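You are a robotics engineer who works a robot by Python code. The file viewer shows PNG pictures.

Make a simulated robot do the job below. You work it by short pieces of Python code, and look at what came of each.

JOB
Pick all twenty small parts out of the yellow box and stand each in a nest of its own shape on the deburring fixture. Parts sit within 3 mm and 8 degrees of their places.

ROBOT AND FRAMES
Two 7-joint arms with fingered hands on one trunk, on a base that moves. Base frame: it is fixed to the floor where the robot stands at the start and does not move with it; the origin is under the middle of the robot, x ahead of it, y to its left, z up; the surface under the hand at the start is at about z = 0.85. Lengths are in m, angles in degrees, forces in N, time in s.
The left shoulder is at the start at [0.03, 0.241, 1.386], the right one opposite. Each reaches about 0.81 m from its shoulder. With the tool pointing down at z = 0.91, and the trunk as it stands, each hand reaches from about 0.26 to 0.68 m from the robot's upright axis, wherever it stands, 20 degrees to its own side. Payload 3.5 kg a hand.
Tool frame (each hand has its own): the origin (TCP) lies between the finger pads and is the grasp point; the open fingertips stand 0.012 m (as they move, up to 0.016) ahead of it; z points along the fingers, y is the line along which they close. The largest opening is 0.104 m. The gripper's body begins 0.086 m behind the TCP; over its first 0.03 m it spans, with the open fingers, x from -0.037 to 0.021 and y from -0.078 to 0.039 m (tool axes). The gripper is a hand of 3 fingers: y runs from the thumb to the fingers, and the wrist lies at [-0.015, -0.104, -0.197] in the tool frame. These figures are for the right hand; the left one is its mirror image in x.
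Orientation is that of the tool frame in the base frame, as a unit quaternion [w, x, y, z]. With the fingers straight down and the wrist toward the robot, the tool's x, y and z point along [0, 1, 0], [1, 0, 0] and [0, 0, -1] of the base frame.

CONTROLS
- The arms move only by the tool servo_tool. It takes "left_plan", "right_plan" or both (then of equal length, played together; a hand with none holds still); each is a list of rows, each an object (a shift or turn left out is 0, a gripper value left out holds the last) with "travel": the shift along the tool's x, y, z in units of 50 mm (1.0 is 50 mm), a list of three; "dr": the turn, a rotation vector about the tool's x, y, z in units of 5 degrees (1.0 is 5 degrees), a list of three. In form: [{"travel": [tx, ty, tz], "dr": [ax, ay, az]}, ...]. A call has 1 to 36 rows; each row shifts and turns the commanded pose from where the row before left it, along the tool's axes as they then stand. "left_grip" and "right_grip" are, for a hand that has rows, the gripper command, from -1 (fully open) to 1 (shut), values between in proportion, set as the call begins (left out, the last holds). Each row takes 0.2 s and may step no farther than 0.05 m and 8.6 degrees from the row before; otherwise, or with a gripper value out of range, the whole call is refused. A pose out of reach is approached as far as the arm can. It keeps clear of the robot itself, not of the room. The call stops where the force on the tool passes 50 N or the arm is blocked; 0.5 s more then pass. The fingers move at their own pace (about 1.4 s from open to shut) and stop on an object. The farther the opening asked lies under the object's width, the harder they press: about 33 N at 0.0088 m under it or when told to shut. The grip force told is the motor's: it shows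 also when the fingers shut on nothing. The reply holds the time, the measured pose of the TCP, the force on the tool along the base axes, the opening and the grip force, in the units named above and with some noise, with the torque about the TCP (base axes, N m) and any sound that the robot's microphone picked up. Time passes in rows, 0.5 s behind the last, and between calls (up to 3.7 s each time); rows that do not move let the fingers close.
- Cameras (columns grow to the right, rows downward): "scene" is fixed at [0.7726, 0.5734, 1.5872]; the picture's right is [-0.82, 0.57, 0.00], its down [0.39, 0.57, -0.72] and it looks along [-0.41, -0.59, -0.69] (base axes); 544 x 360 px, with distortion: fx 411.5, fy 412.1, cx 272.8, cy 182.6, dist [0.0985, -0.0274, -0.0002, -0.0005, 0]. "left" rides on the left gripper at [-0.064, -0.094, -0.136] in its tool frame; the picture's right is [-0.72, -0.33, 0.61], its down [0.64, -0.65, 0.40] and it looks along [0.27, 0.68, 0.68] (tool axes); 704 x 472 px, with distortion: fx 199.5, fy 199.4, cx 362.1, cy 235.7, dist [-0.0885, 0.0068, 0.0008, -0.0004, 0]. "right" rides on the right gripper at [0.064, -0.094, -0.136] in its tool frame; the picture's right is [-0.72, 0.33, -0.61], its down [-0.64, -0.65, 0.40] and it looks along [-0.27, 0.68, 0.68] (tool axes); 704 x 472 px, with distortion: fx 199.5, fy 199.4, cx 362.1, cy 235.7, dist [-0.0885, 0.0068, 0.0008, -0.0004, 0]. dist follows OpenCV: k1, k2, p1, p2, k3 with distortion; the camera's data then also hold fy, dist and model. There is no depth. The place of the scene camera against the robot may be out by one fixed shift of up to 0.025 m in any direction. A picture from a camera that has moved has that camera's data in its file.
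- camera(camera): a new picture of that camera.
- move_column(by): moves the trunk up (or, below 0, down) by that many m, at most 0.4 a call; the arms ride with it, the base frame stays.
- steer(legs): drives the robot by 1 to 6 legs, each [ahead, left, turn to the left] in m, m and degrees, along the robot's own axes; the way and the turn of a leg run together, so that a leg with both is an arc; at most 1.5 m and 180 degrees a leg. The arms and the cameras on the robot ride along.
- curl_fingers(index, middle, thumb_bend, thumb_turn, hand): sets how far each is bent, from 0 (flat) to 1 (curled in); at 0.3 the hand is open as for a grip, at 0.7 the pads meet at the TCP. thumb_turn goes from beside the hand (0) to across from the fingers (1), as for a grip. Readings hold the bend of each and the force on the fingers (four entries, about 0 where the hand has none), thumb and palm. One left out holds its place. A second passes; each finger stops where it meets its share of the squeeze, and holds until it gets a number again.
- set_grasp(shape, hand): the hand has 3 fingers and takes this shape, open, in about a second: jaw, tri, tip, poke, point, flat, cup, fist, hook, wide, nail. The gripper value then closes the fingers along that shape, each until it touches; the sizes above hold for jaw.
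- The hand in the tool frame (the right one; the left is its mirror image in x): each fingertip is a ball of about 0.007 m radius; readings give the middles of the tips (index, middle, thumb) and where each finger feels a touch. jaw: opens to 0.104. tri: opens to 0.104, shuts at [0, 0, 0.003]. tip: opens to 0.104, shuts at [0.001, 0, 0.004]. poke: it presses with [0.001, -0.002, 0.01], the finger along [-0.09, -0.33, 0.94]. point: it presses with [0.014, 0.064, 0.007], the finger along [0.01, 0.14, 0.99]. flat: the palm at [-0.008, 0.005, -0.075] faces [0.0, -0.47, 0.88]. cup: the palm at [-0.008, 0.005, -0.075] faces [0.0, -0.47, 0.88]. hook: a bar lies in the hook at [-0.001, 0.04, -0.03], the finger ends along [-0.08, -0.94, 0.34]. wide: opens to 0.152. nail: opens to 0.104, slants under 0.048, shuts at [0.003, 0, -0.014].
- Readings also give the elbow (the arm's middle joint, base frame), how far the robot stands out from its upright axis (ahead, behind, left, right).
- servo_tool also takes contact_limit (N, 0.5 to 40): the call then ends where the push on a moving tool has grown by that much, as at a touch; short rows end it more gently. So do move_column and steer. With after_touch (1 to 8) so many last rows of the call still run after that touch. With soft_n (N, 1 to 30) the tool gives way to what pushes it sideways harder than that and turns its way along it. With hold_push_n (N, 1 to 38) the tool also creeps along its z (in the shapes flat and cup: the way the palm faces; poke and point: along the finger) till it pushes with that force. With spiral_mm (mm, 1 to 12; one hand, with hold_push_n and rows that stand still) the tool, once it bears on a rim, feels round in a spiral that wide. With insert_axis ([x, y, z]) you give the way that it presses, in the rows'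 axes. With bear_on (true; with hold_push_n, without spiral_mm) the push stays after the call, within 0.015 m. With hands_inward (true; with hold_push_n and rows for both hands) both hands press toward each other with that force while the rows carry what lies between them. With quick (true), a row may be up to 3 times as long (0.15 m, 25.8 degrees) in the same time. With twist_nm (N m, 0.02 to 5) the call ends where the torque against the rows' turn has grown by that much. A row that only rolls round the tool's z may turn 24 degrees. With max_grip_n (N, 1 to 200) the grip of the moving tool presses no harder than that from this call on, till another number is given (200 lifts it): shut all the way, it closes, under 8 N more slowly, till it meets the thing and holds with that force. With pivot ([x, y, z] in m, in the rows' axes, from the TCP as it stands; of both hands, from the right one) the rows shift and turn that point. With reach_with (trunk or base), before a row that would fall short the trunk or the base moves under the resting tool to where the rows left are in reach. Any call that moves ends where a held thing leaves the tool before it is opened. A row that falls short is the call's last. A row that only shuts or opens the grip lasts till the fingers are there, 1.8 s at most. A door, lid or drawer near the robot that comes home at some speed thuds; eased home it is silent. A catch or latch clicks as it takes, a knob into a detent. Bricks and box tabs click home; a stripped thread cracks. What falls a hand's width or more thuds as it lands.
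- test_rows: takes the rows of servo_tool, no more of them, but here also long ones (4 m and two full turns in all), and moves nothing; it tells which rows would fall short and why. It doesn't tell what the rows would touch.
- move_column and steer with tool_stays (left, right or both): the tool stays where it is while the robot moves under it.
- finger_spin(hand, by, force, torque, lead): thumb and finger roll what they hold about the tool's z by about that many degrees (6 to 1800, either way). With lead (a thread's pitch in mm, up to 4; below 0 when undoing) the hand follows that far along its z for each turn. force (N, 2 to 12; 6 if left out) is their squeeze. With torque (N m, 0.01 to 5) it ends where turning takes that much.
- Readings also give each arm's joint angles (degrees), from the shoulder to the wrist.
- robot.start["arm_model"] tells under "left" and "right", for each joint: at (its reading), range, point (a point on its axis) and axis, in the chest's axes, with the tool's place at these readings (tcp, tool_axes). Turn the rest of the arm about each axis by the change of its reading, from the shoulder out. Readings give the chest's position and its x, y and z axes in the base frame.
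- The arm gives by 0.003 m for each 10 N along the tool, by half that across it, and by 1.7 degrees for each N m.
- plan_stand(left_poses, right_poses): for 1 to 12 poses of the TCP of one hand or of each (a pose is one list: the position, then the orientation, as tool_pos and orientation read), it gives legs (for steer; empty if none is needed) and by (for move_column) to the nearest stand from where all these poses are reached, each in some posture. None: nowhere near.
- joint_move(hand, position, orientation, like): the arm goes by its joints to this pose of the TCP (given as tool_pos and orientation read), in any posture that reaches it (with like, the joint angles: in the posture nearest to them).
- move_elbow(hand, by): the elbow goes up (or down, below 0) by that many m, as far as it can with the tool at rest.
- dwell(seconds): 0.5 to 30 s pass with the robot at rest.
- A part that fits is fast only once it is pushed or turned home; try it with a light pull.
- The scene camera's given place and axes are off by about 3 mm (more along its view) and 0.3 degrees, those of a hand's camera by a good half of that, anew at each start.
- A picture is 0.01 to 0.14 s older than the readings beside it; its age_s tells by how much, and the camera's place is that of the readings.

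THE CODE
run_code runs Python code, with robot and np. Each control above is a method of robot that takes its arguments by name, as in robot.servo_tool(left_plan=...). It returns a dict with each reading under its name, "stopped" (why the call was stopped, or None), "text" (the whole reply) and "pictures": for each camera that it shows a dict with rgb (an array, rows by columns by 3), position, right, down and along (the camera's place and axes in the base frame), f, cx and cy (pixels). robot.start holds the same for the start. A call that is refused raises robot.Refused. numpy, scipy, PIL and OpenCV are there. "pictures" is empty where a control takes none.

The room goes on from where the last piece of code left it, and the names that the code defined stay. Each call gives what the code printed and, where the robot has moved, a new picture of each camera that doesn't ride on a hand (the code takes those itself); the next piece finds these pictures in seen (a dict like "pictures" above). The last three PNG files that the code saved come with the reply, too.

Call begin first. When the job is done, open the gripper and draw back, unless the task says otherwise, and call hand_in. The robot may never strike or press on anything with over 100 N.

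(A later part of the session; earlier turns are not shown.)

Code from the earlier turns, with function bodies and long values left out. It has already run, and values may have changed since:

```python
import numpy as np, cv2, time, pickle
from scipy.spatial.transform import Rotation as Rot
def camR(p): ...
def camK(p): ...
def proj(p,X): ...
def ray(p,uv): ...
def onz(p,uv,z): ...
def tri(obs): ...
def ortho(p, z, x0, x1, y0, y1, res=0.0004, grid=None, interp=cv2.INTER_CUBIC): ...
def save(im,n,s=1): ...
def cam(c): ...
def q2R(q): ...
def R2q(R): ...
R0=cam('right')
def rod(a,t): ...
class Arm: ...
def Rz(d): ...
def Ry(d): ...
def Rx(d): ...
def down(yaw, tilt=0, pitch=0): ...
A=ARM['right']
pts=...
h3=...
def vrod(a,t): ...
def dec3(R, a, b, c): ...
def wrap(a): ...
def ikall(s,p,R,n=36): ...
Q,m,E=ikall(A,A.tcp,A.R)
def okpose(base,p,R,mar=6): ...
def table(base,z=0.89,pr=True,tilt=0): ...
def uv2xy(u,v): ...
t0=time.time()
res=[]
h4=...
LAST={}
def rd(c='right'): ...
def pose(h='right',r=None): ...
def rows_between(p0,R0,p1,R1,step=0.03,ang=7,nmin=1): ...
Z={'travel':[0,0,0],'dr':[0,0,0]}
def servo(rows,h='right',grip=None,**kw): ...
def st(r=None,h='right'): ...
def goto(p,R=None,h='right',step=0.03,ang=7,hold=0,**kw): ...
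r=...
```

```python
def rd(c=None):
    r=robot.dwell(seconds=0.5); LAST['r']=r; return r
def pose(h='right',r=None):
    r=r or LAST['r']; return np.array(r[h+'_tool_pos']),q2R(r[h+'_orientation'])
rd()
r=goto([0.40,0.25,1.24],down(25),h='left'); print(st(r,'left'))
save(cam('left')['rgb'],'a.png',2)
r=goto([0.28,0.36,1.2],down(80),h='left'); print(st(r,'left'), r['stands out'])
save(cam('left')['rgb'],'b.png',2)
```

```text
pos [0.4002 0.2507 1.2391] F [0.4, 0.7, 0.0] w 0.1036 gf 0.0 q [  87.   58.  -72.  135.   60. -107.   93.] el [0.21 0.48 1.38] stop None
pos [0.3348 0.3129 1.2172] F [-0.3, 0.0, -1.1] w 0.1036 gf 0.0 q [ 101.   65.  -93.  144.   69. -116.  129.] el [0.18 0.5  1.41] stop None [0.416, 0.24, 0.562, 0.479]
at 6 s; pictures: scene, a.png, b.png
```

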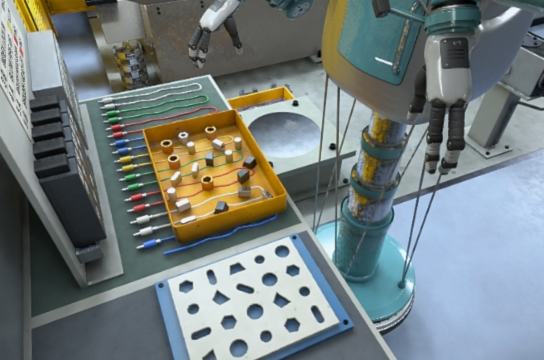

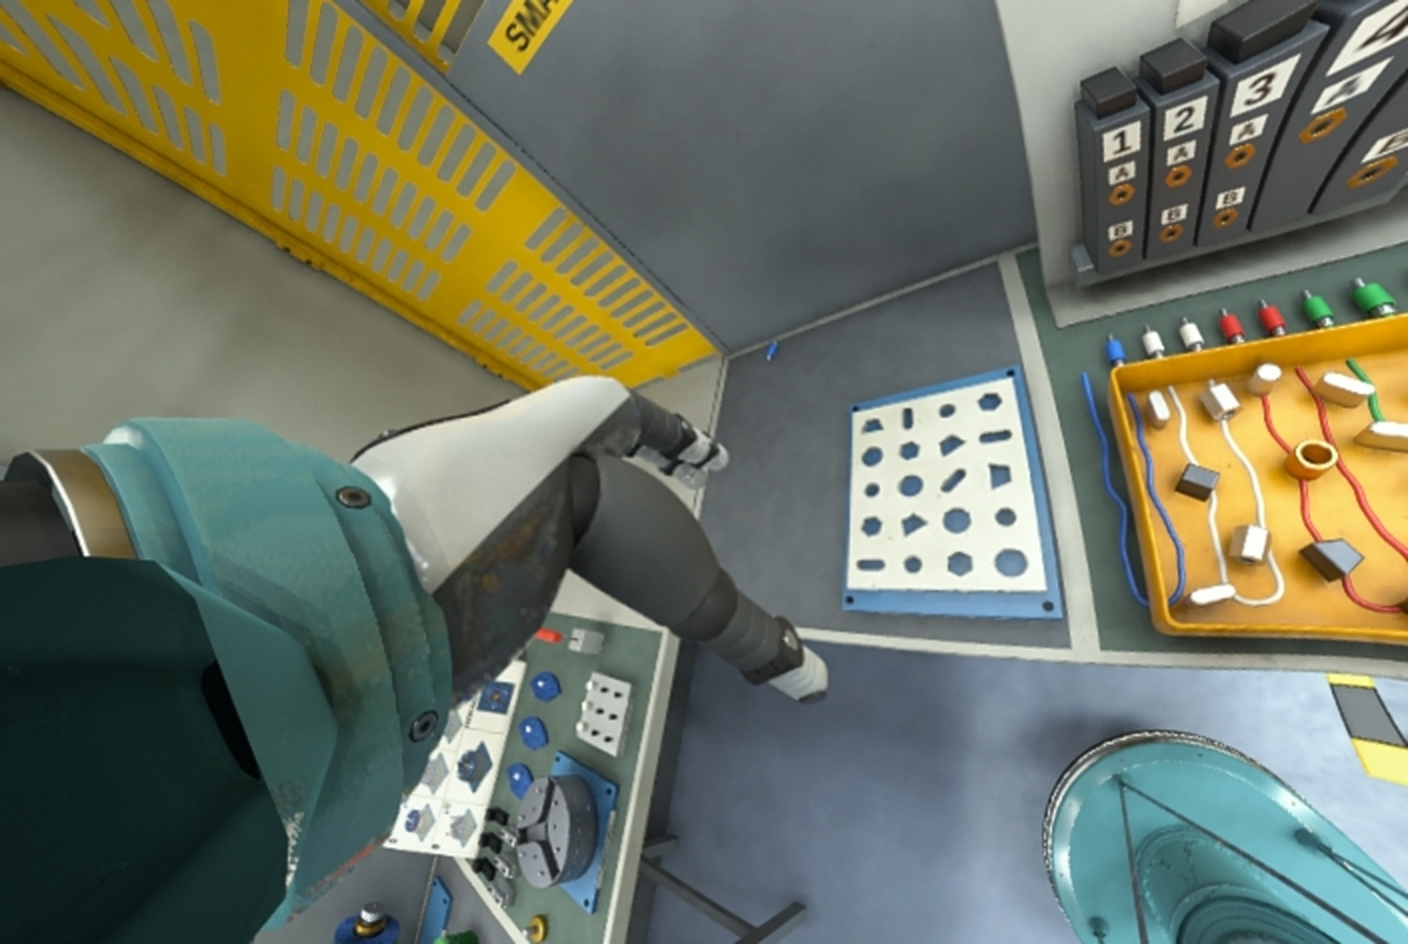

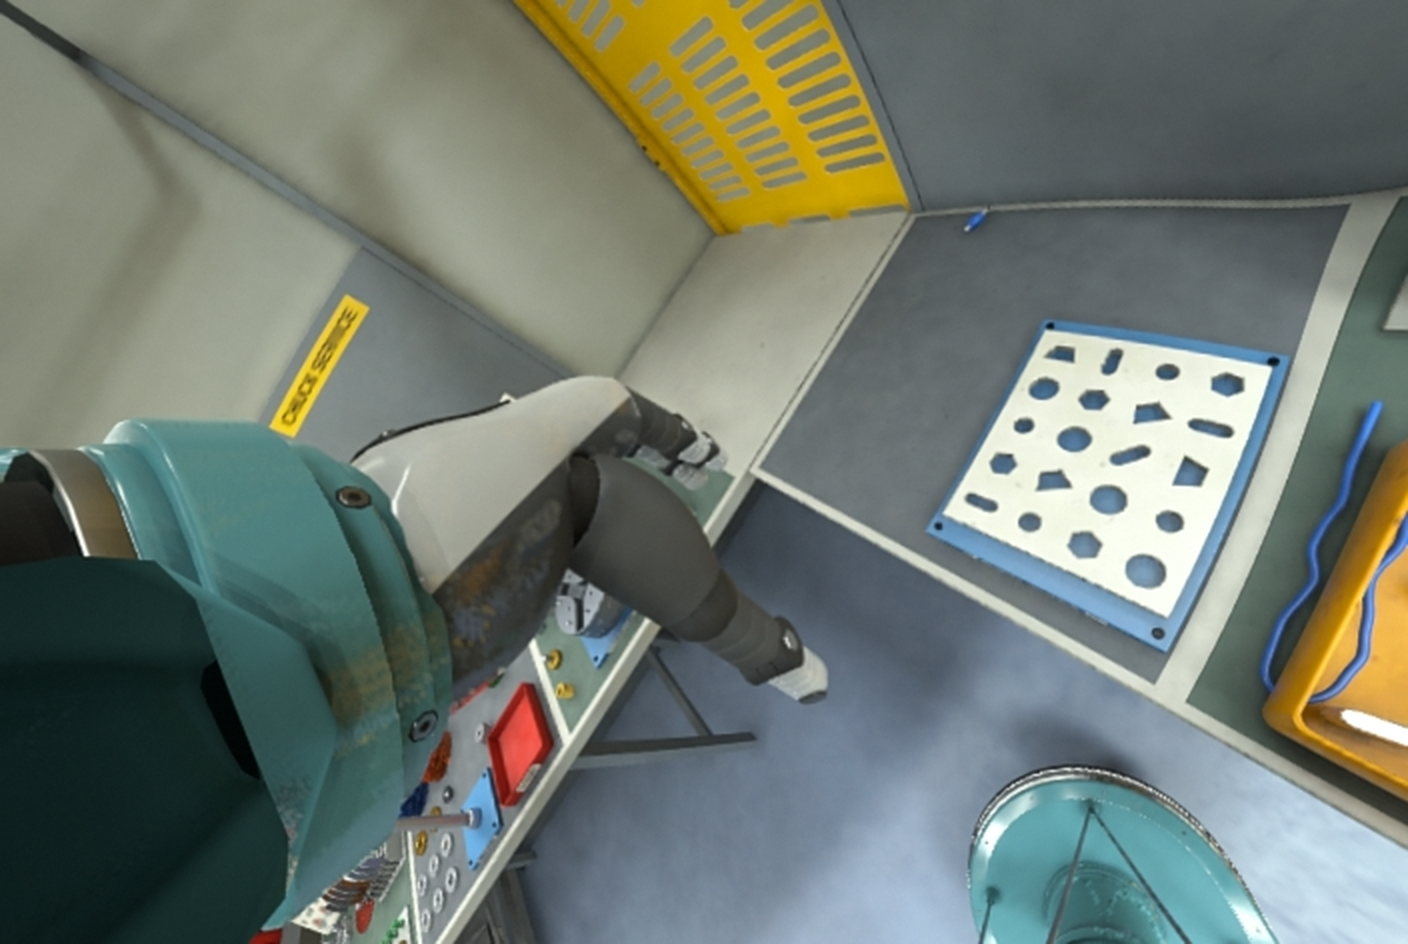

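```python
L1=cam('left')
print(onz(L1,np.array([[755,470],[570,770],[460,940],[915,215],[1160,700]])/2,0.85))
print(onz(L1,np.array([[755,738],[580,760]])/2,0.03))
save(ortho(L1,0.85,-0.4,1.1,-0.5,1.3,0.0015,0.1),'a.png')
save(ortho(L1,0.0,-0.6,0.9,-0.7,1.1,0.0015,0.1),'b.png')
save(ortho(R0,0.0,-0.6,0.9,-1.1,0.7,0.0015,0.1),'c.png')
```

```text
[[ 0.46987516  0.66015338  0.85      ]
 [-0.15327396  0.76342793  0.85      ]
 [-0.63178844  0.8490641   0.85      ]
 [ 1.03030685  0.55329275  0.85      ]
 [ 0.36289116  0.11772469  0.85      ]]
[[-0.22852235  0.89644061  0.03      ]
 [-0.87431303  1.65455567  0.03      ]]
at 6 s; pictures: a.png, b.png, c.png
```

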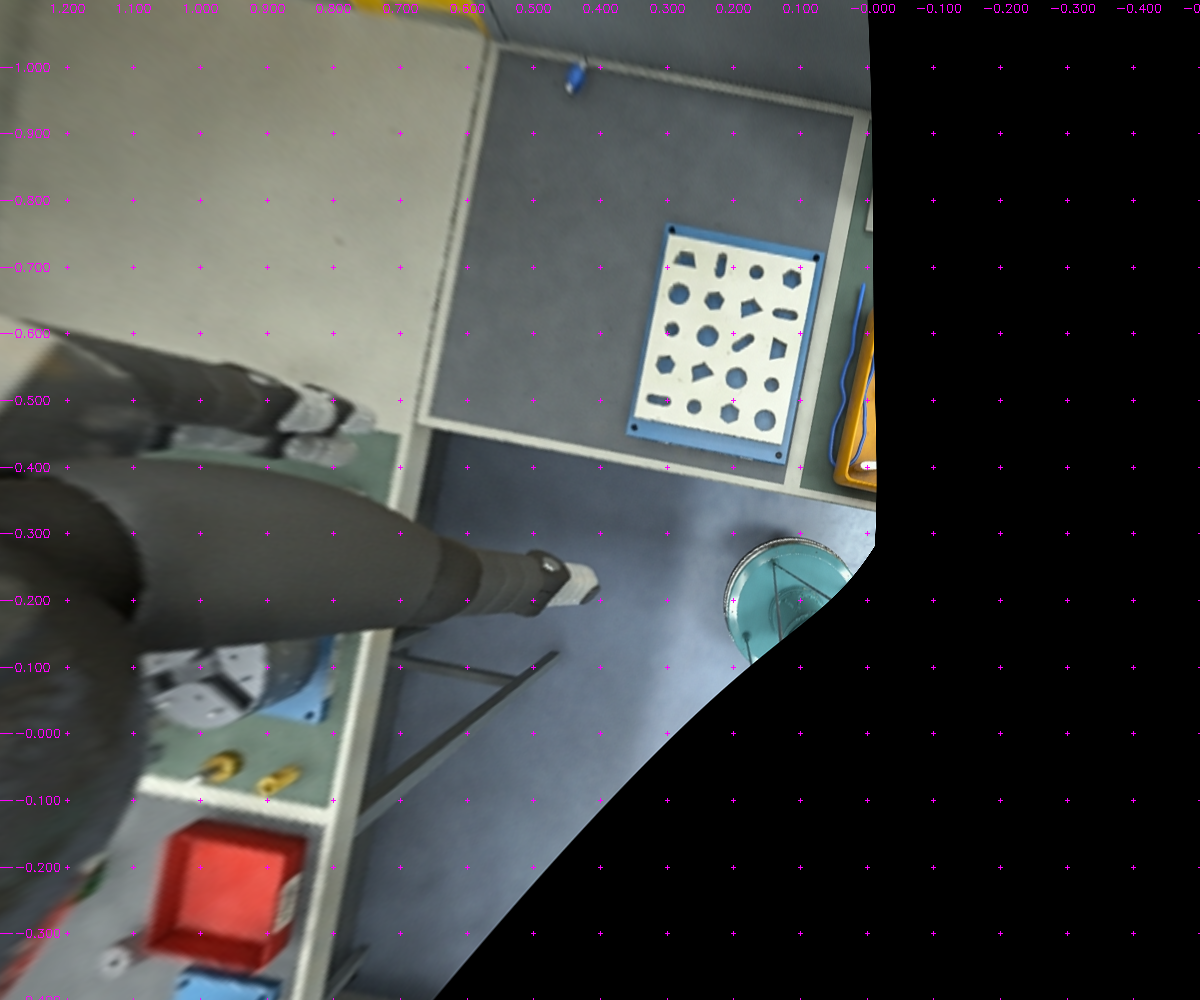

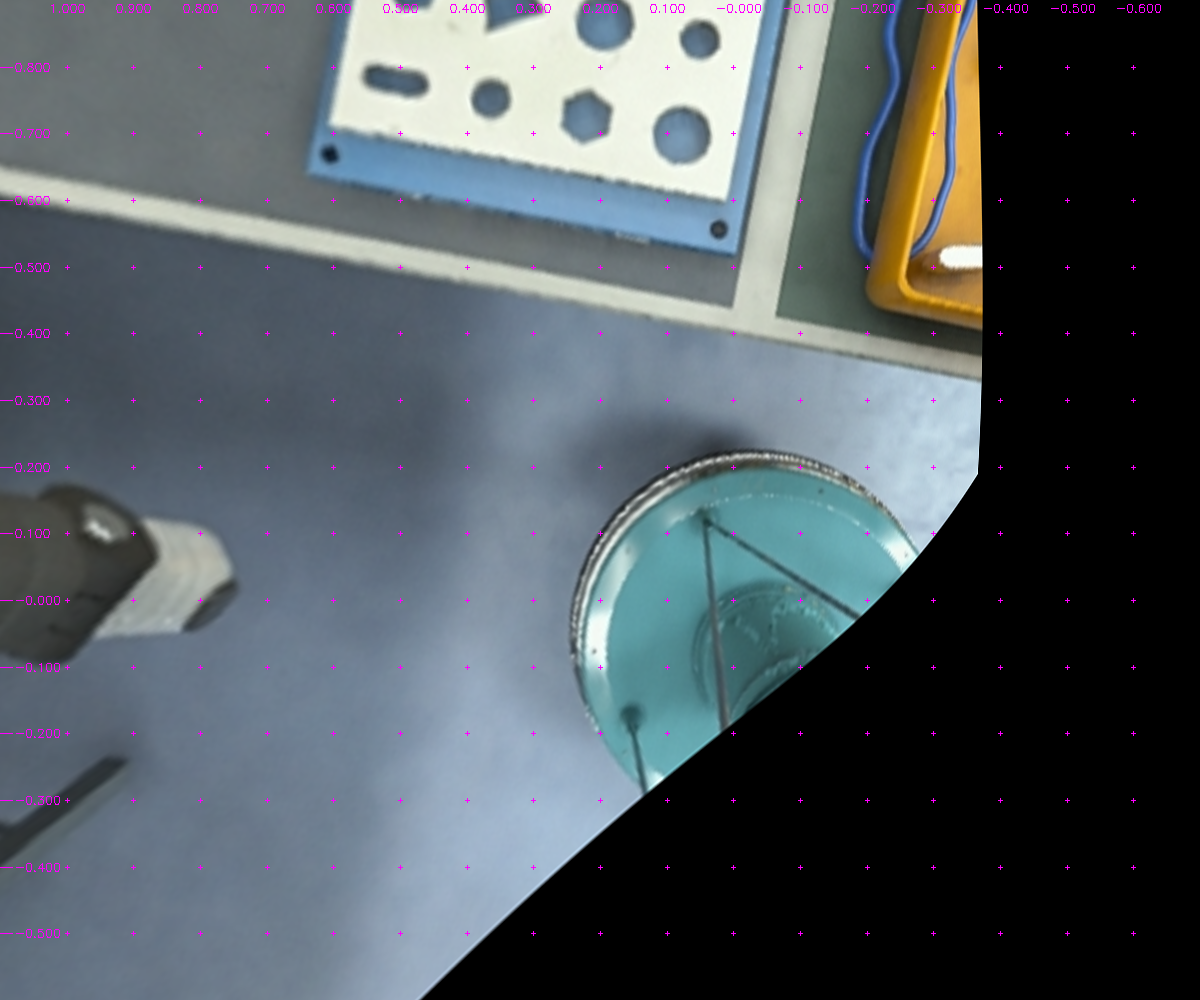

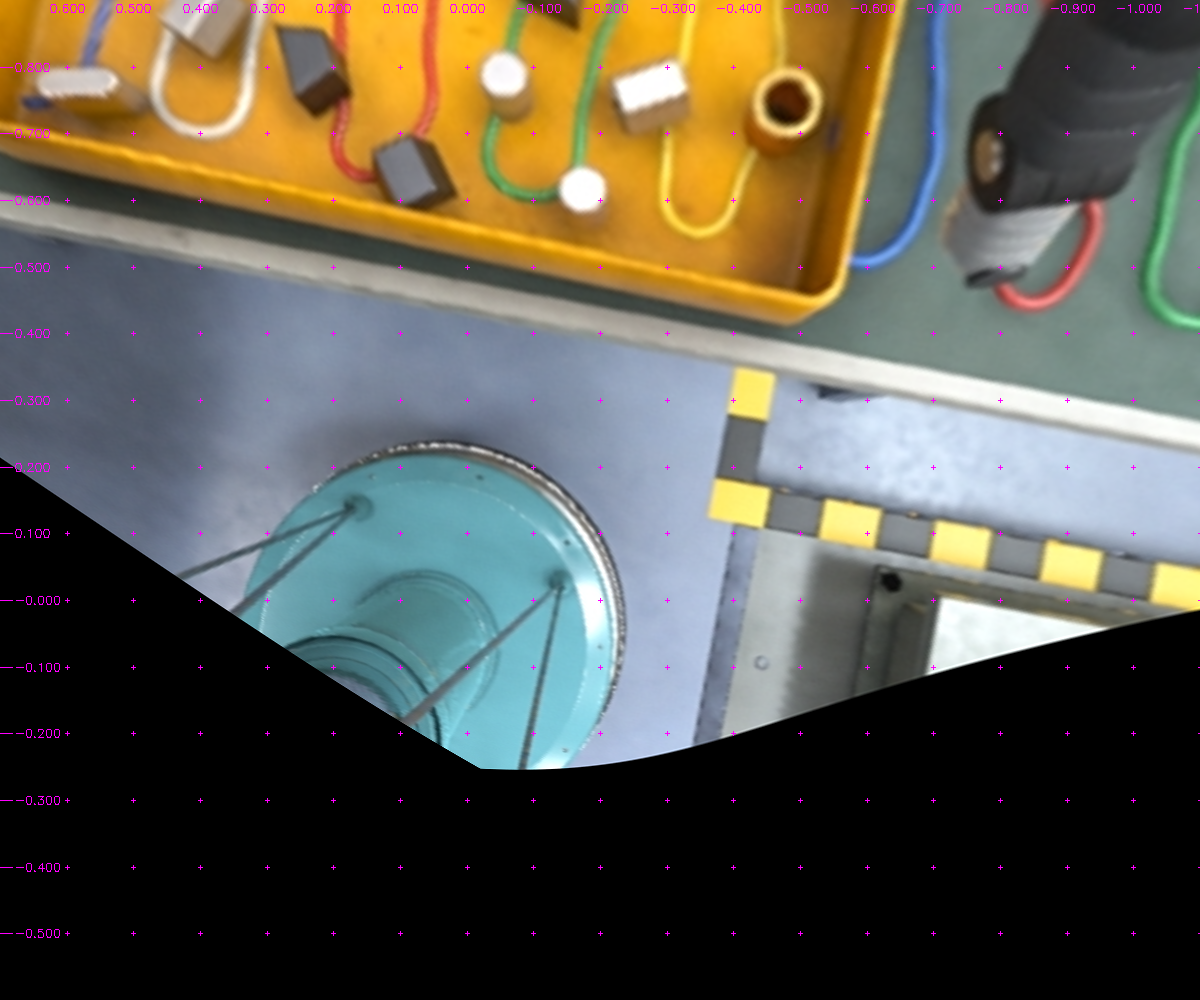

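```python
r=robot.joint_move(hand='left',position=[0.33,0.29,1.11],orientation=R2q(down(0)),like=[-6,33,4.5,143,26,-94,24]); LAST['r']=r
print(st(r,'left'),r['stands out'])
r=robot.steer(legs=[[0.0,0.19,0],[0.06,0,0],[0,0,40]]); LAST['r']=r
print(r['text'])
save(cam('right')['rgb'],'a.png',2)
```

```text
Traceback (most recent call last):
  File "code9", line 1, in <module>
    r=robot.joint_move(hand='left',position=[0.33,0.29,1.11],orientation=R2q(down(0)),like=[-6,33,4.5,143,26,-94,24]); LAST['r']=r
Refused: it found no way there; nothing moved
at 6 s; pictures: scene
```

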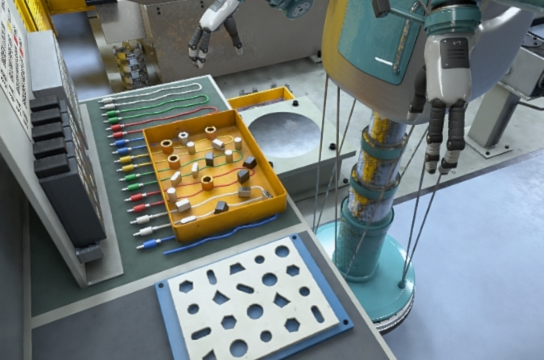

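```python
rd()
r=goto([0.36,0.33,1.09],down(20),h='left'); print(st(r,'left'),r['stands out']); print(r['text'][:200])
r=robot.move_elbow(hand='left',by=-0.15); LAST['r']=r; print(st(r,'left'),r['stands out'])
```

```text
pos [0.339  0.3138 1.2068] F [-0.3, 0.3, -0.4] w 0.1036 gf 0.0 q [  99.   66.  -94.  144.   65. -112.  125.] el [0.18 0.51 1.41] stop None [0.416, 0.24, 0.565, 0.479]
t: 7.4
left_tool_pos: [0.339, 0.3138, 1.2068]
left_orientation: [0.0, 0.318, 0.948, -0.003]
left_wrist_force: [-0.3, 0.3, -0.4]
left_ft_torque: [-0.02, 0.0, 0.05]
left_width: 0.1036
left_finger_force:
pos [0.3385 0.3141 1.2065] F [0.4, -0.9, 0.9] w 0.1036 gf 0.0 q [  98.   66.  -92.  144.   65. -113.  124.] el [0.18 0.5  1.4 ] stop None [0.415, 0.24, 0.565, 0.479]
at 8 s; pictures: scene
```

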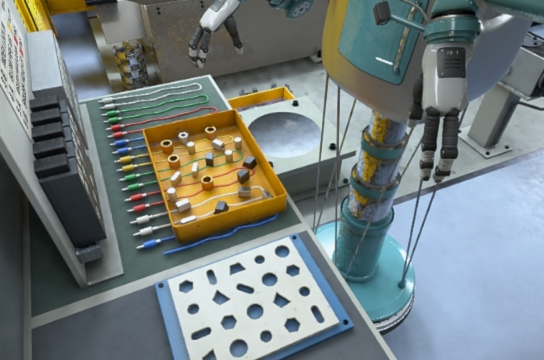

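```python
p0,Rr=pose('left')
rows=rows_between(p0,Rr,np.array([0.36,0.33,1.09]),down(20))
t=robot.test_rows(left_plan=rows); print(t)
rows=rows_between(p0,Rr,np.array([0.40,0.36,1.12]),down(53))
t=robot.test_rows(left_plan=rows); print(t)
r=servo(rows,'left'); print(r['text'])
```

```text
{'stopped': None, 'text': 'left hand would fall short: row 1 (row 1: joint 4 at its end (1 is at the shoulder); short by 0.012 m and 3.0 degrees; another posture of the arm reaches the last pose; with reach_with the robot looks for a place from which the rows are in reach)\nleft fingertips at the last pose, as now bent (base frame): [[0.416, 0.344, 1.087], [0.411, 0.36, 1.086], [0.305, 0.309, 1.088]]', 'left hand would fall short': 'row 1 (row 1: joint 4 at its end (1 is at the shoulder); short by 0.012 m and 3.0 degrees; another posture of the arm reaches the last pose; with reach_with the robot looks for a place from which the rows are in reach)', 'left fingertips at the last pose, as now bent (base frame)': [[0.416, 0.344, 1.087], [0.411, 0.36, 1.086], [0.305, 0.309, 1.088]], 'pictures': {}}
{'stopped': None, 'text': 'every row is in reach\nleft fingertips at the last pose, as now bent (base frame): [[0.44, 0.403, 1.117], [0.427, 0.414, 1.116], [0.365, 0.312, 1.118]]', 'every row is in reach': '', 'left fingertips at the last pose, as now bent (base frame)': [[0.44, 0.403, 1.117], [0.427, 0.414, 1.116], [0.365, 0.312, 1.118]], 'pictures': {}}
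t: 9.4
left_tool_pos: [0.4, 0.3589, 1.1214]
left_orientation: [-0.004, 0.317, 0.948, 0.0]
left_wrist_force: [-0.2, 0.1, 0.0]
left_ft_torque: [-0.04, -0.01, -0.01]
left_width: 0.1036
left_finger_force: 0.1
left_shape: jaw
left_bend: [0.3, 0.3, 0.3, 0.97]
left_finger forces: [0.0, 0.0, 0.0, 0.0, 0.0, 0.1]
left_fingertips: [[-0.0062, 0.0578, 0.0034], [0.0112, 0.0589, 0.0035], [-0.0006, -0.0585, 0.002]]
left_joint angles: [86.6, 68.1, -99.2, 127.8, 46.5, -96.3, 114.7]
left_elbow: [0.1647, 0.5093, 1.3683]
right_tool_pos: [0.3395, -0.291, 1.0902]
right_orientation: [0.0, 0.707, 0.707, 0.0]
right_wrist_force: [-1.1, 0.9, -0.1]
right_ft_torque: [0.02, -0.01, 0.01]
right_width: 0.1037
right_finger_force: 0.1
right_shape: jaw
right_bend: [0.3, 0.3, 0.3, 0.97]
right_finger forces: [0.0, 0.0, 0.0, 0.0, 0.1, 0.0]
right_fingertips: [[0.0051, 0.0577, 0.0032], [-0.0108, 0.0587, 0.0048], [0.0003, -0.0592, 0.0023]]
right_joint angles: [-6.2, 33.1, 4.5, 143.6, 26.3, -94.5, 23.6]
right_elbow: [0.0246, -0.4077, 1.1349]
left joints allow a turn about the tool's z of: [260.0, -70.0]
trunk travel left (down, up): [-0.481, 0.273]
robot x, y, heading: [0.0002, 0.0025, -0.0]
stands out: [0.451, 0.24, 0.575, 0.479]
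chest position: [0.0104, -0.0006, 1.3865]
chest axes: [[0.9996, 0.0, -0.0282], [0.0, 1.0, 0.0], [0.0282, 0.0, 0.9996]]
at 9 s; pictures: scene
```

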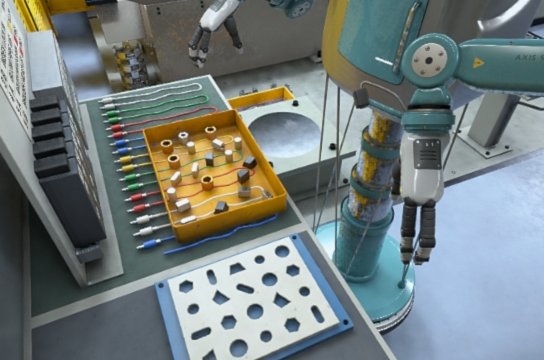

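```python
def goto(p,R=None,h='right',step=0.03,ang=7,hold=0,chk=True,**kw):
    p0,R0=pose(h)
    if R is None: R=R0
    p=np.array(p,float)
    rows=rows_between(p0,R0,p,R,step,ang)+[Z]*hold
    for i in range(0,len(rows),36):
        r=servo(rows[i:i+36],h,**kw)
        if r['stopped']:
            if chk: raise RuntimeError('STOPPED '+str(r['stopped'])+st(r,h))
            return r
    p1,R1=pose(h); e=np.linalg.norm(p1-p); a=np.degrees(Rot.from_matrix(R1.T@R).magnitude())
    if chk and (e>0.006 or a>2.5): raise RuntimeError('SHORT %.4f %.1f '%(e,a)+st(r,h))
    return r
r=goto([0.39,0.28,1.12],down(0),h='left'); print(st(r,'left'),r['stands out'])
r=robot.move_elbow(hand='left',by=-0.15); LAST['r']=r; print(st(r,'left'),r['stands out'])
r=robot.steer(legs=[[0.0,0.19,0],[0.06,0,0],[0,0,40]]); LAST['r']=r
print(r['text'])
save(cam('right')['rgb'],'a.png',2)
```

```text
pos [0.3905 0.2798 1.1188] F [-0.3, -0.3, -0.4] w 0.1036 gf 0.0 q [  89.   75. -104.  136.   42.  -65.   74.] el [0.13 0.52 1.37] stop None [0.466, 0.24, 0.589, 0.479]
pos [0.3905 0.2803 1.1188] F [0.4, -1.0, 0.1] w 0.1036 gf 0.0 q [ 17.  57. -20. 136.  37. -87.  48.] el [0.1  0.49 1.23] stop None [0.466, 0.24, 0.564, 0.479]
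t: 17.7
left_tool_pos: [0.1764, 0.6568, 1.1178]
left_orientation: [0.001, 0.419, 0.908, 0.0]
left_wrist_force: [-0.3, -0.5, 0.1]
left_ft_torque: [-0.01, 0.0, -0.01]
left_width: 0.1036
left_finger_force: 0.0
left_shape: jaw
left_bend: [0.3, 0.3, 0.3, 0.97]
left_finger forces: [0.0, 0.0, 0.0, 0.0, 0.0, 0.0]
left_fingertips: [[-0.0062, 0.0578, 0.0034], [0.0112, 0.0589, 0.0035], [-0.0006, -0.0585, 0.002]]
left_joint angles: [17.3, 57.1, -20.6, 136.2, 37.2, -86.6, 47.8]
left_elbow: [-0.1745, 0.6285, 1.2291]
right_tool_pos: [0.5063, 0.1872, 1.0903]
right_orientation: [0.0, 0.422, 0.907, 0.0]
right_wrist_force: [0.0, 0.4, -1.0]
right_ft_torque: [0.0, 0.01, 0.01]
right_width: 0.1037
right_finger_force: 0.1
right_shape: jaw
right_bend: [0.3, 0.3, 0.3, 0.97]
right_finger forces: [0.0, 0.0, 0.1, 0.0, 0.0, 0.1]
right_fingertips: [[0.0051, 0.0577, 0.0032], [-0.0108, 0.0587, 0.0048], [0.0003, -0.0592, 0.0023]]
right_joint angles: [-6.1, 33.1, 4.5, 143.6, 26.3, -94.7, 23.6]
right_elbow: [0.3436, -0.1061, 1.1312]
trunk travel left (down, up): [-0.481, 0.273]
robot x, y, heading: [0.0592, 0.1888, 40.1]
stands out: [0.466, 0.24, 0.564, 0.479]
chest position: [0.0679, 0.1967, 1.3844]
chest axes: [[0.7633, 0.6454, -0.0283], [-0.6456, 0.7636, 0.0001], [0.0217, 0.0182, 0.9996]]
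at 18 s; pictures: scene, a.png
```

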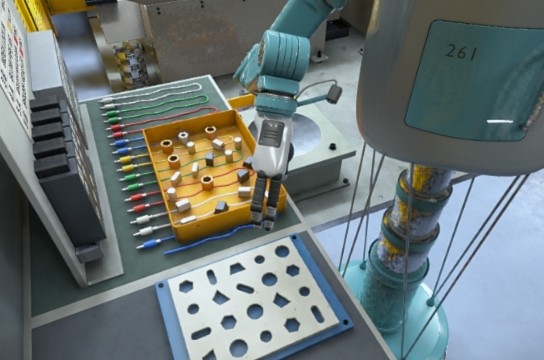

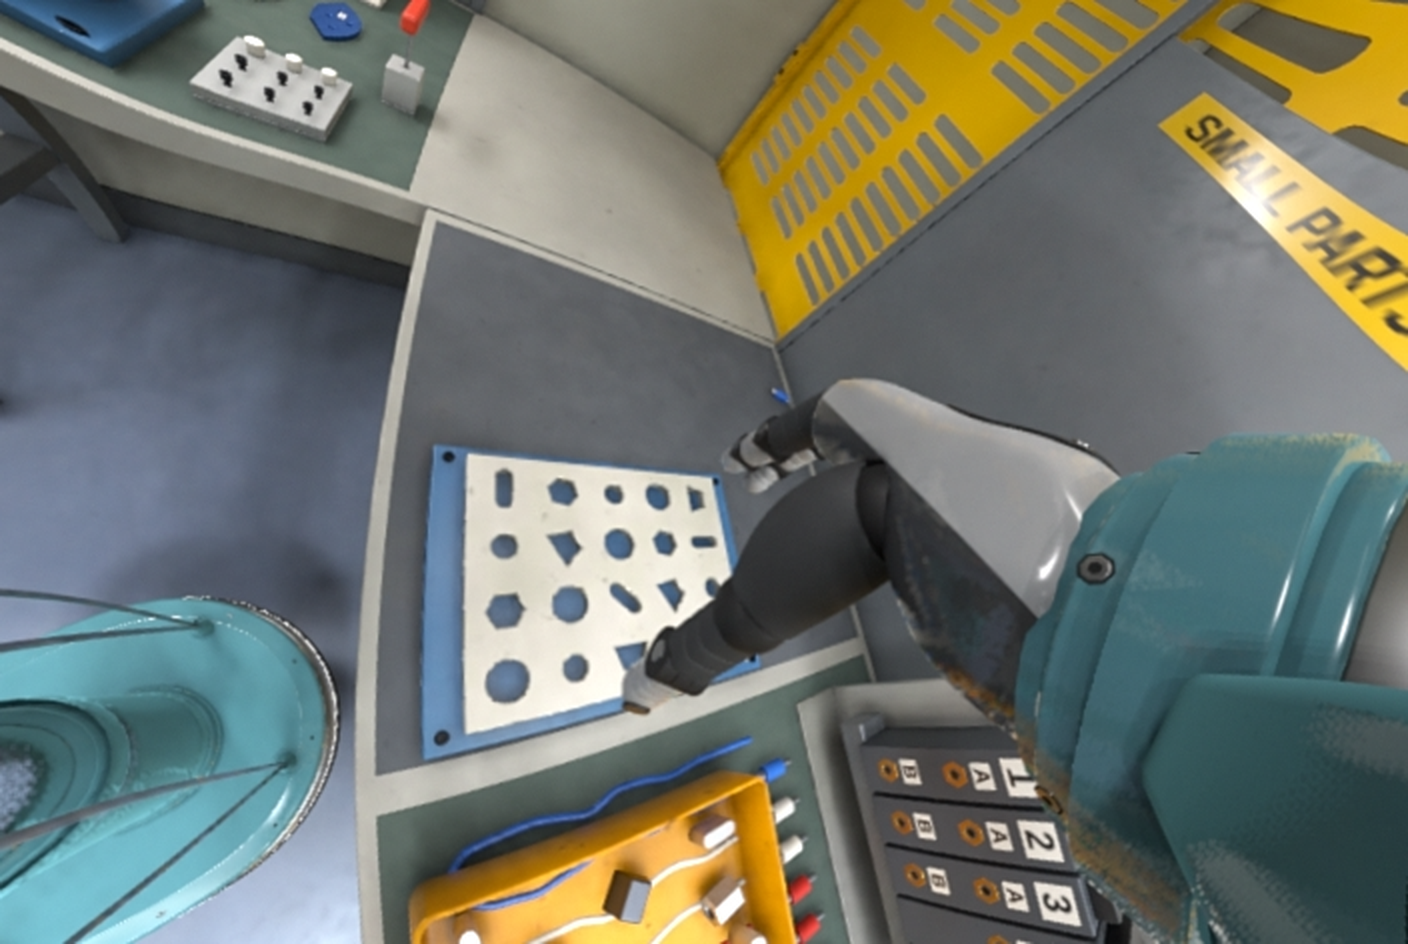

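```python
r=robot.move_column(by=0.05); LAST['r']=r
r=robot.steer(legs=[[0.041,-0.034,0]]); LAST['r']=r
print(r['text'])
def chest(r=None):
    r=r or LAST['r']; R=np.array(r['chest axes']).T; u,_,vt=np.linalg.svd(R); return np.array(r['chest position']),u@vt
c,Rc=chest(); t,R,_,_=A.fk(r['right_joint angles']); print(c+Rc@t)
for zz in (1.35,1.43):
  for z in (0.88,0.98):
    print(zz,z); table((c[0],c[1],40,zz),z)
```

```text
t: 20.2
left_tool_pos: [0.2323, 0.6574, 1.168]
left_orientation: [0.0, 0.419, 0.908, 0.001]
left_wrist_force: [0.1, 0.0, 0.1]
left_ft_torque: [0.01, 0.02, 0.0]
left_width: 0.1036
left_finger_force: 0.1
left_shape: jaw
left_bend: [0.3, 0.3, 0.3, 0.97]
left_finger forces: [0.1, 0.0, 0.0, 0.0, 0.1, 0.0]
left_fingertips: [[-0.0062, 0.0578, 0.0034], [0.0112, 0.0589, 0.0035], [-0.0006, -0.0585, 0.002]]
left_joint angles: [16.3, 54.6, -19.1, 135.2, 36.5, -87.9, 45.6]
left_elbow: [-0.1183, 0.622, 1.2682]
right_tool_pos: [0.5621, 0.188, 1.1393]
right_orientation: [0.0, 0.421, 0.907, -0.001]
right_wrist_force: [1.3, -0.4, -0.1]
right_ft_torque: [-0.01, 0.01, -0.02]
right_width: 0.1037
right_finger_force: 0.0
right_shape: jaw
right_bend: [0.3, 0.3, 0.3, 0.97]
right_finger forces: [0.0, 0.0, 0.0, 0.1, 0.1, 0.0]
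right_fingertips: [[0.0051, 0.0577, 0.0032], [-0.0108, 0.0587, 0.0048], [0.0003, -0.0592, 0.0023]]
right_joint angles: [-6.1, 37.1, 2.4, 142.7, 27.6, -92.6, 27.3]
right_elbow: [0.4066, -0.1157, 1.1929]
trunk travel left (down, up): [-0.531, 0.223]
robot x, y, heading: [0.1101, 0.1913, 40.3]
stands out: [0.467, 0.24, 0.556, 0.498]
chest position: [0.1201, 0.1946, 1.4371]
chest axes: [[0.7633, 0.6458, -0.0167], [-0.6459, 0.7634, 0.0011], [0.0134, 0.01, 0.9999]]
[0.56320497 0.18803218 1.14048549]
1.35 0.88
f00 ############|############
f03 #######..###|############
f40 ############|############
f43 .......#####|#########...
bA ############|############
bB ############|#######...##
bC ############|############
bD ############|############
bM ############|############
bE ##########..|############
1.35 0.98
f00 ##########..|.......#####
f03 ########...#|############
f40 ######.#####|############
f43 ....########|############
bA ############|############
bB ############|############
bC ############|############
bD ##..........|........####
bM ######....##|############
bE ###.......#.|..##########
1.43 0.88
f00 ############|############
f03 ######.#####|############
f40 ....########|##########..
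f43 .........###|#######.....
bA ############|############
bB .###########|####........
bC ############|############
bD ############|############
bM ############|############
bE ############|############
1.43 0.98
f00 ############|############
f03 #######...##|############
f40 ############|############
f43 ......######|##########..
bA ############|############
bB ############|############
bC ############|############
bD #########...|..##########
bM ############|############
bE ######.###..|############
at 20 s; pictures: scene
```

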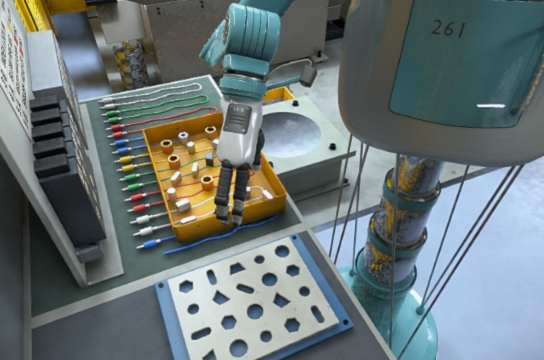

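```python
def reach(rows,h='right'):
    t=robot.test_rows(**{h+'_plan':rows}); return t.get(h+' hand would fall short')
def goto(p,R=None,h='right',step=0.03,ang=7,hold=0,chk=True,test=True,**kw):
    p0,R0=pose(h)
    if R is None: R=R0
    p=np.array(p,float)
    rows=rows_between(p0,R0,p,R,step,ang)+[Z]*hold
    if test and len(rows)<=36:
        s=reach(rows,h)
        if s: raise RuntimeError('UNREACH '+s)
    for i in range(0,len(rows),36):
        r=servo(rows[i:i+36],h,**kw)
        if r['stopped']:
            if chk: raise RuntimeError('STOPPED '+str(r['stopped'])+st(r,h))
            return r
    p1,R1=pose(h); e=np.linalg.norm(p1-p); a=np.degrees(Rot.from_matrix(R1.T@R).magnitude())
    if chk and (e>0.006 or a>2.5): raise RuntimeError('SHORT %.4f %.1f '%(e,a)+st(r,h))
    return r
def snap(h='right',wait=0.5):
    r=robot.dwell(seconds=wait); LAST['r']=r; p=cam(h); p['tp'],p['tR']=pose(h); p['q']=r[h+'_joint angles']; p['tips']=np.array(r[h+'_fingertips']); p['w']=r[h+'_width']; p['chest']=chest(r); return p
def camat(xy,yaw,z):
    R=down(yaw); return np.array([xy[0],xy[1],z])-R@np.array([0.064,-0.094,0])
FV=[]
for xy,yaw,z in [((0.5,0.17),40,1.02),((0.49,0.28),20,0.96),((0.57,0.25),20,0.96),((0.57,0.14),20,0.96),((0.48,0.15),0,0.96),((0.50,0.24),-20,0.96),((0.53,0.16),60,0.96),((0.62,0.13),80,0.96),((0.63,0.2),95,0.96)]:
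    try:
        r=goto(camat(xy,yaw,z),down(yaw)); FV.append(snap()); print(st())
    except RuntimeError as e: print(e)
save(np.vstack([np.hstack([p['rgb'] for p in FV[i:i+2]]) for i in (0,2,4)]),'a.png')
save(FV[2]['rgb'],'b.png',2)
```

```text
pos [0.6145 0.1793 1.0213] F [0.1, 0.3, 0.0] w 0.1040 gf 0.1 q [-12.  34.  -0. 119.  23. -66.  18.] el [ 0.38 -0.12  1.19] stop None
pos [0.5985 0.2545 0.9614] F [-0.6, 0.1, -0.8] w 0.1040 gf 0.1 q [ -3.  12. -10. 106.  -9. -68.  36.] el [ 0.33 -0.01  1.14] stop None
pos [0.681  0.2206 0.9593] F [0.0, 0.1, 0.4] w 0.1040 gf 0.1 q [  4.  20.  -4.  95.   2. -63.  29.] el [ 0.39 -0.02  1.15] stop None
pos [0.6794 0.1124 0.9595] F [0.3, -0.1, -0.7] w 0.1040 gf 0.1 q [-11.  30.   6. 102.  16. -57.  25.] el [ 0.37 -0.11  1.18] stop None
pos [0.5755 0.0858 0.9603] F [0.0, 0.0, 0.3] w 0.1040 gf 0.1 q [-27.  12.   9. 121.  -9. -66.  43.] el [ 0.25 -0.1   1.16] stop None
pos [0.5655 0.1474 0.9588] F [-0.9, -0.3, 0.2] w 0.1040 gf 0.0 q [-14.   6.  -4. 115. -30. -84.  66.] el [ 0.27 -0.03  1.14] stop None
pos [0.6314 0.2101 0.9599] F [-0.5, 0.2, 1.1] w 0.1040 gf 0.1 q [  3.  48. -24.  98.  42. -43.   4.] el [ 0.45 -0.12  1.23] stop None
pos [0.6999 0.212  0.959 ] F [-0.4, -0.3, -0.4] w 0.1040 gf 0.0 q [ 22.  48. -33.  72.  81. -46. -46.] el [ 0.5  -0.07  1.25] stop None
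pos [0.6872 0.299  0.9619] F [0.7, 0.9, -0.5] w 0.1040 gf 0.2 q [ 36.  35. -39.  59.  80. -55. -60.] el [0.52 0.01 1.24] stop None
at 37 s; pictures: scene, a.png, b.png
```

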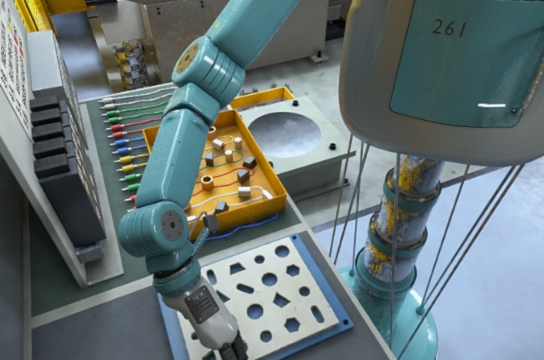

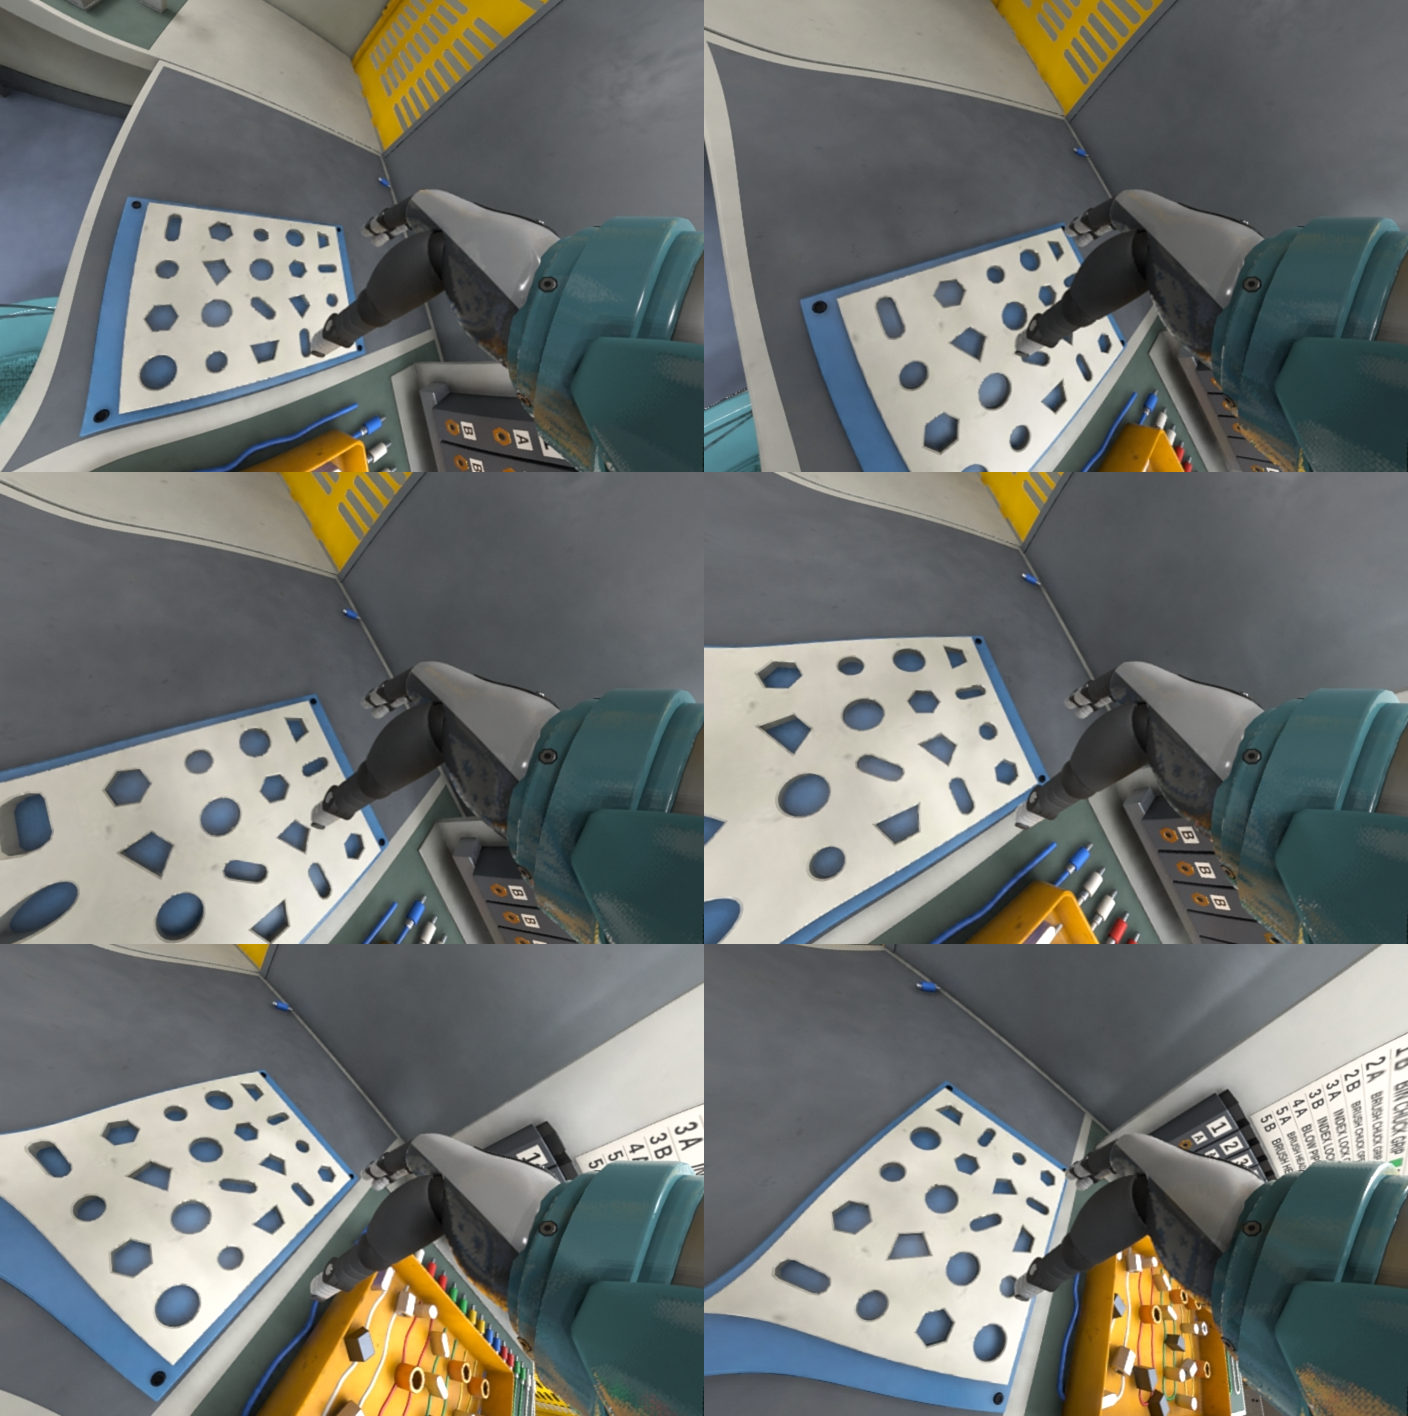

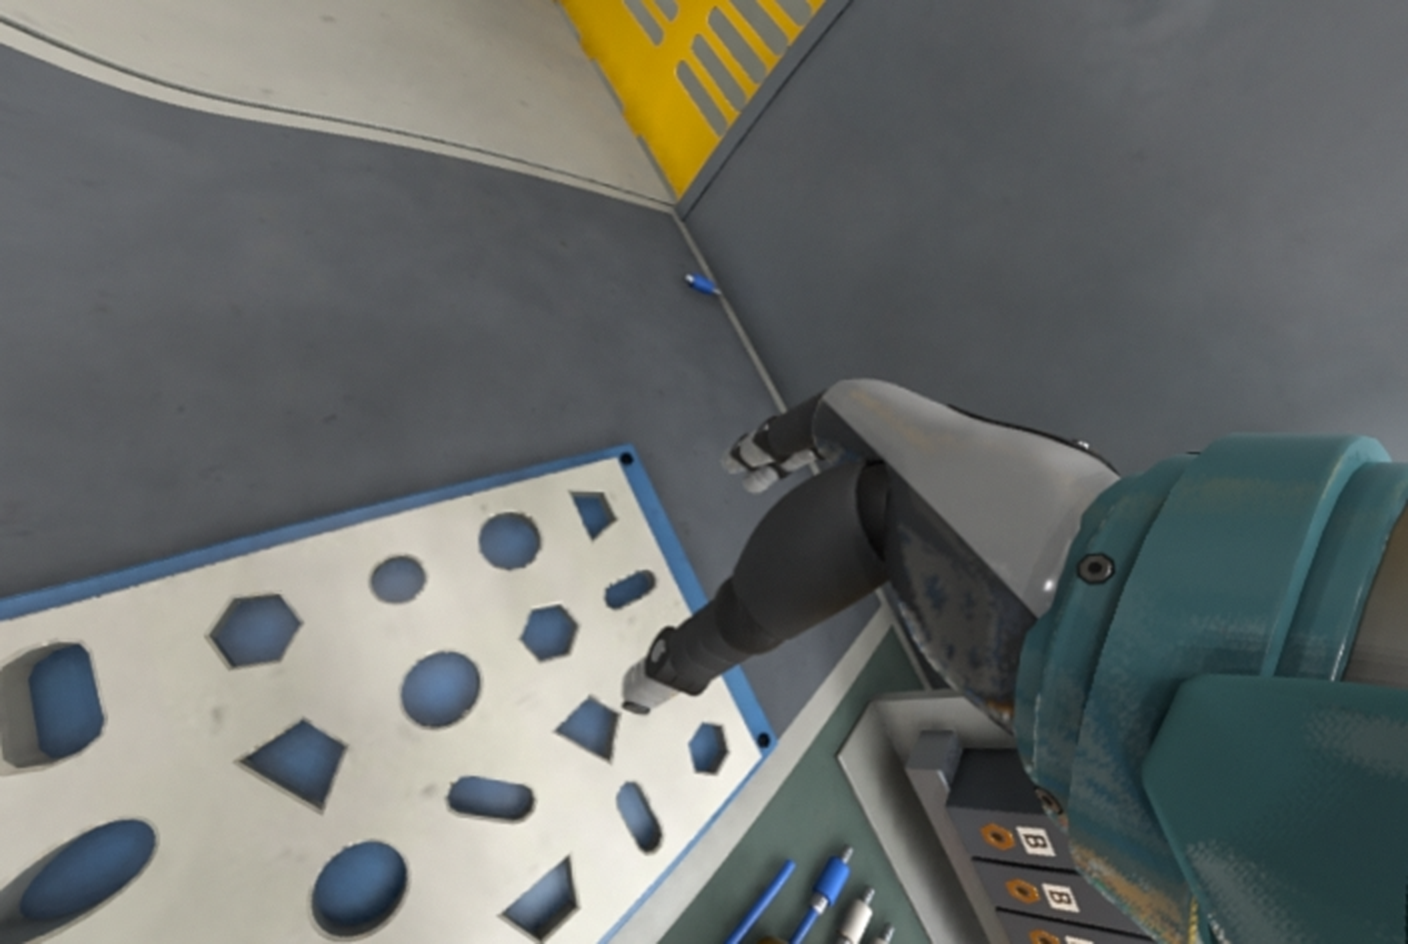

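```python
ims=[ortho(p,0.875,0.40,0.76,0.05,0.37,0.0006) for p in FV]
save(np.vstack([np.hstack(ims[i:i+3]) for i in (0,3,6)]),'a.png')
save(ortho(FV[2],0.875,0.46,0.72,0.08,0.34,0.0002,0.02),'b.png')
for p in FV: print(np.round(p['tR'].T@(p['position']-p['tp']),4), np.round(Rot.from_matrix(camR(p)@p['tR']).as_rotvec(degrees=True),2))
```

```text
[ 0.0645 -0.0952 -0.1348] [  38.77  -47.99 -134.38]
[ 0.0642 -0.0944 -0.1339] [  38.88  -47.82 -134.48]
[ 0.0625 -0.094  -0.1363] [  38.74  -47.88 -134.23]
[ 0.0646 -0.0944 -0.1359] [  38.61  -47.92 -134.4 ]
[ 0.0622 -0.0955 -0.1367] [  38.9   -48.05 -134.28]
[ 0.0631 -0.0958 -0.1344] [  38.81  -48.06 -134.33]
[ 0.0633 -0.0936 -0.1359] [  38.82  -47.97 -134.53]
[ 0.0638 -0.0954 -0.1364] [  38.97  -47.9  -134.31]
[ 0.065  -0.0936 -0.1356] [  38.79  -48.03 -134.3 ]
at 37 s; pictures: a.png, b.png
```

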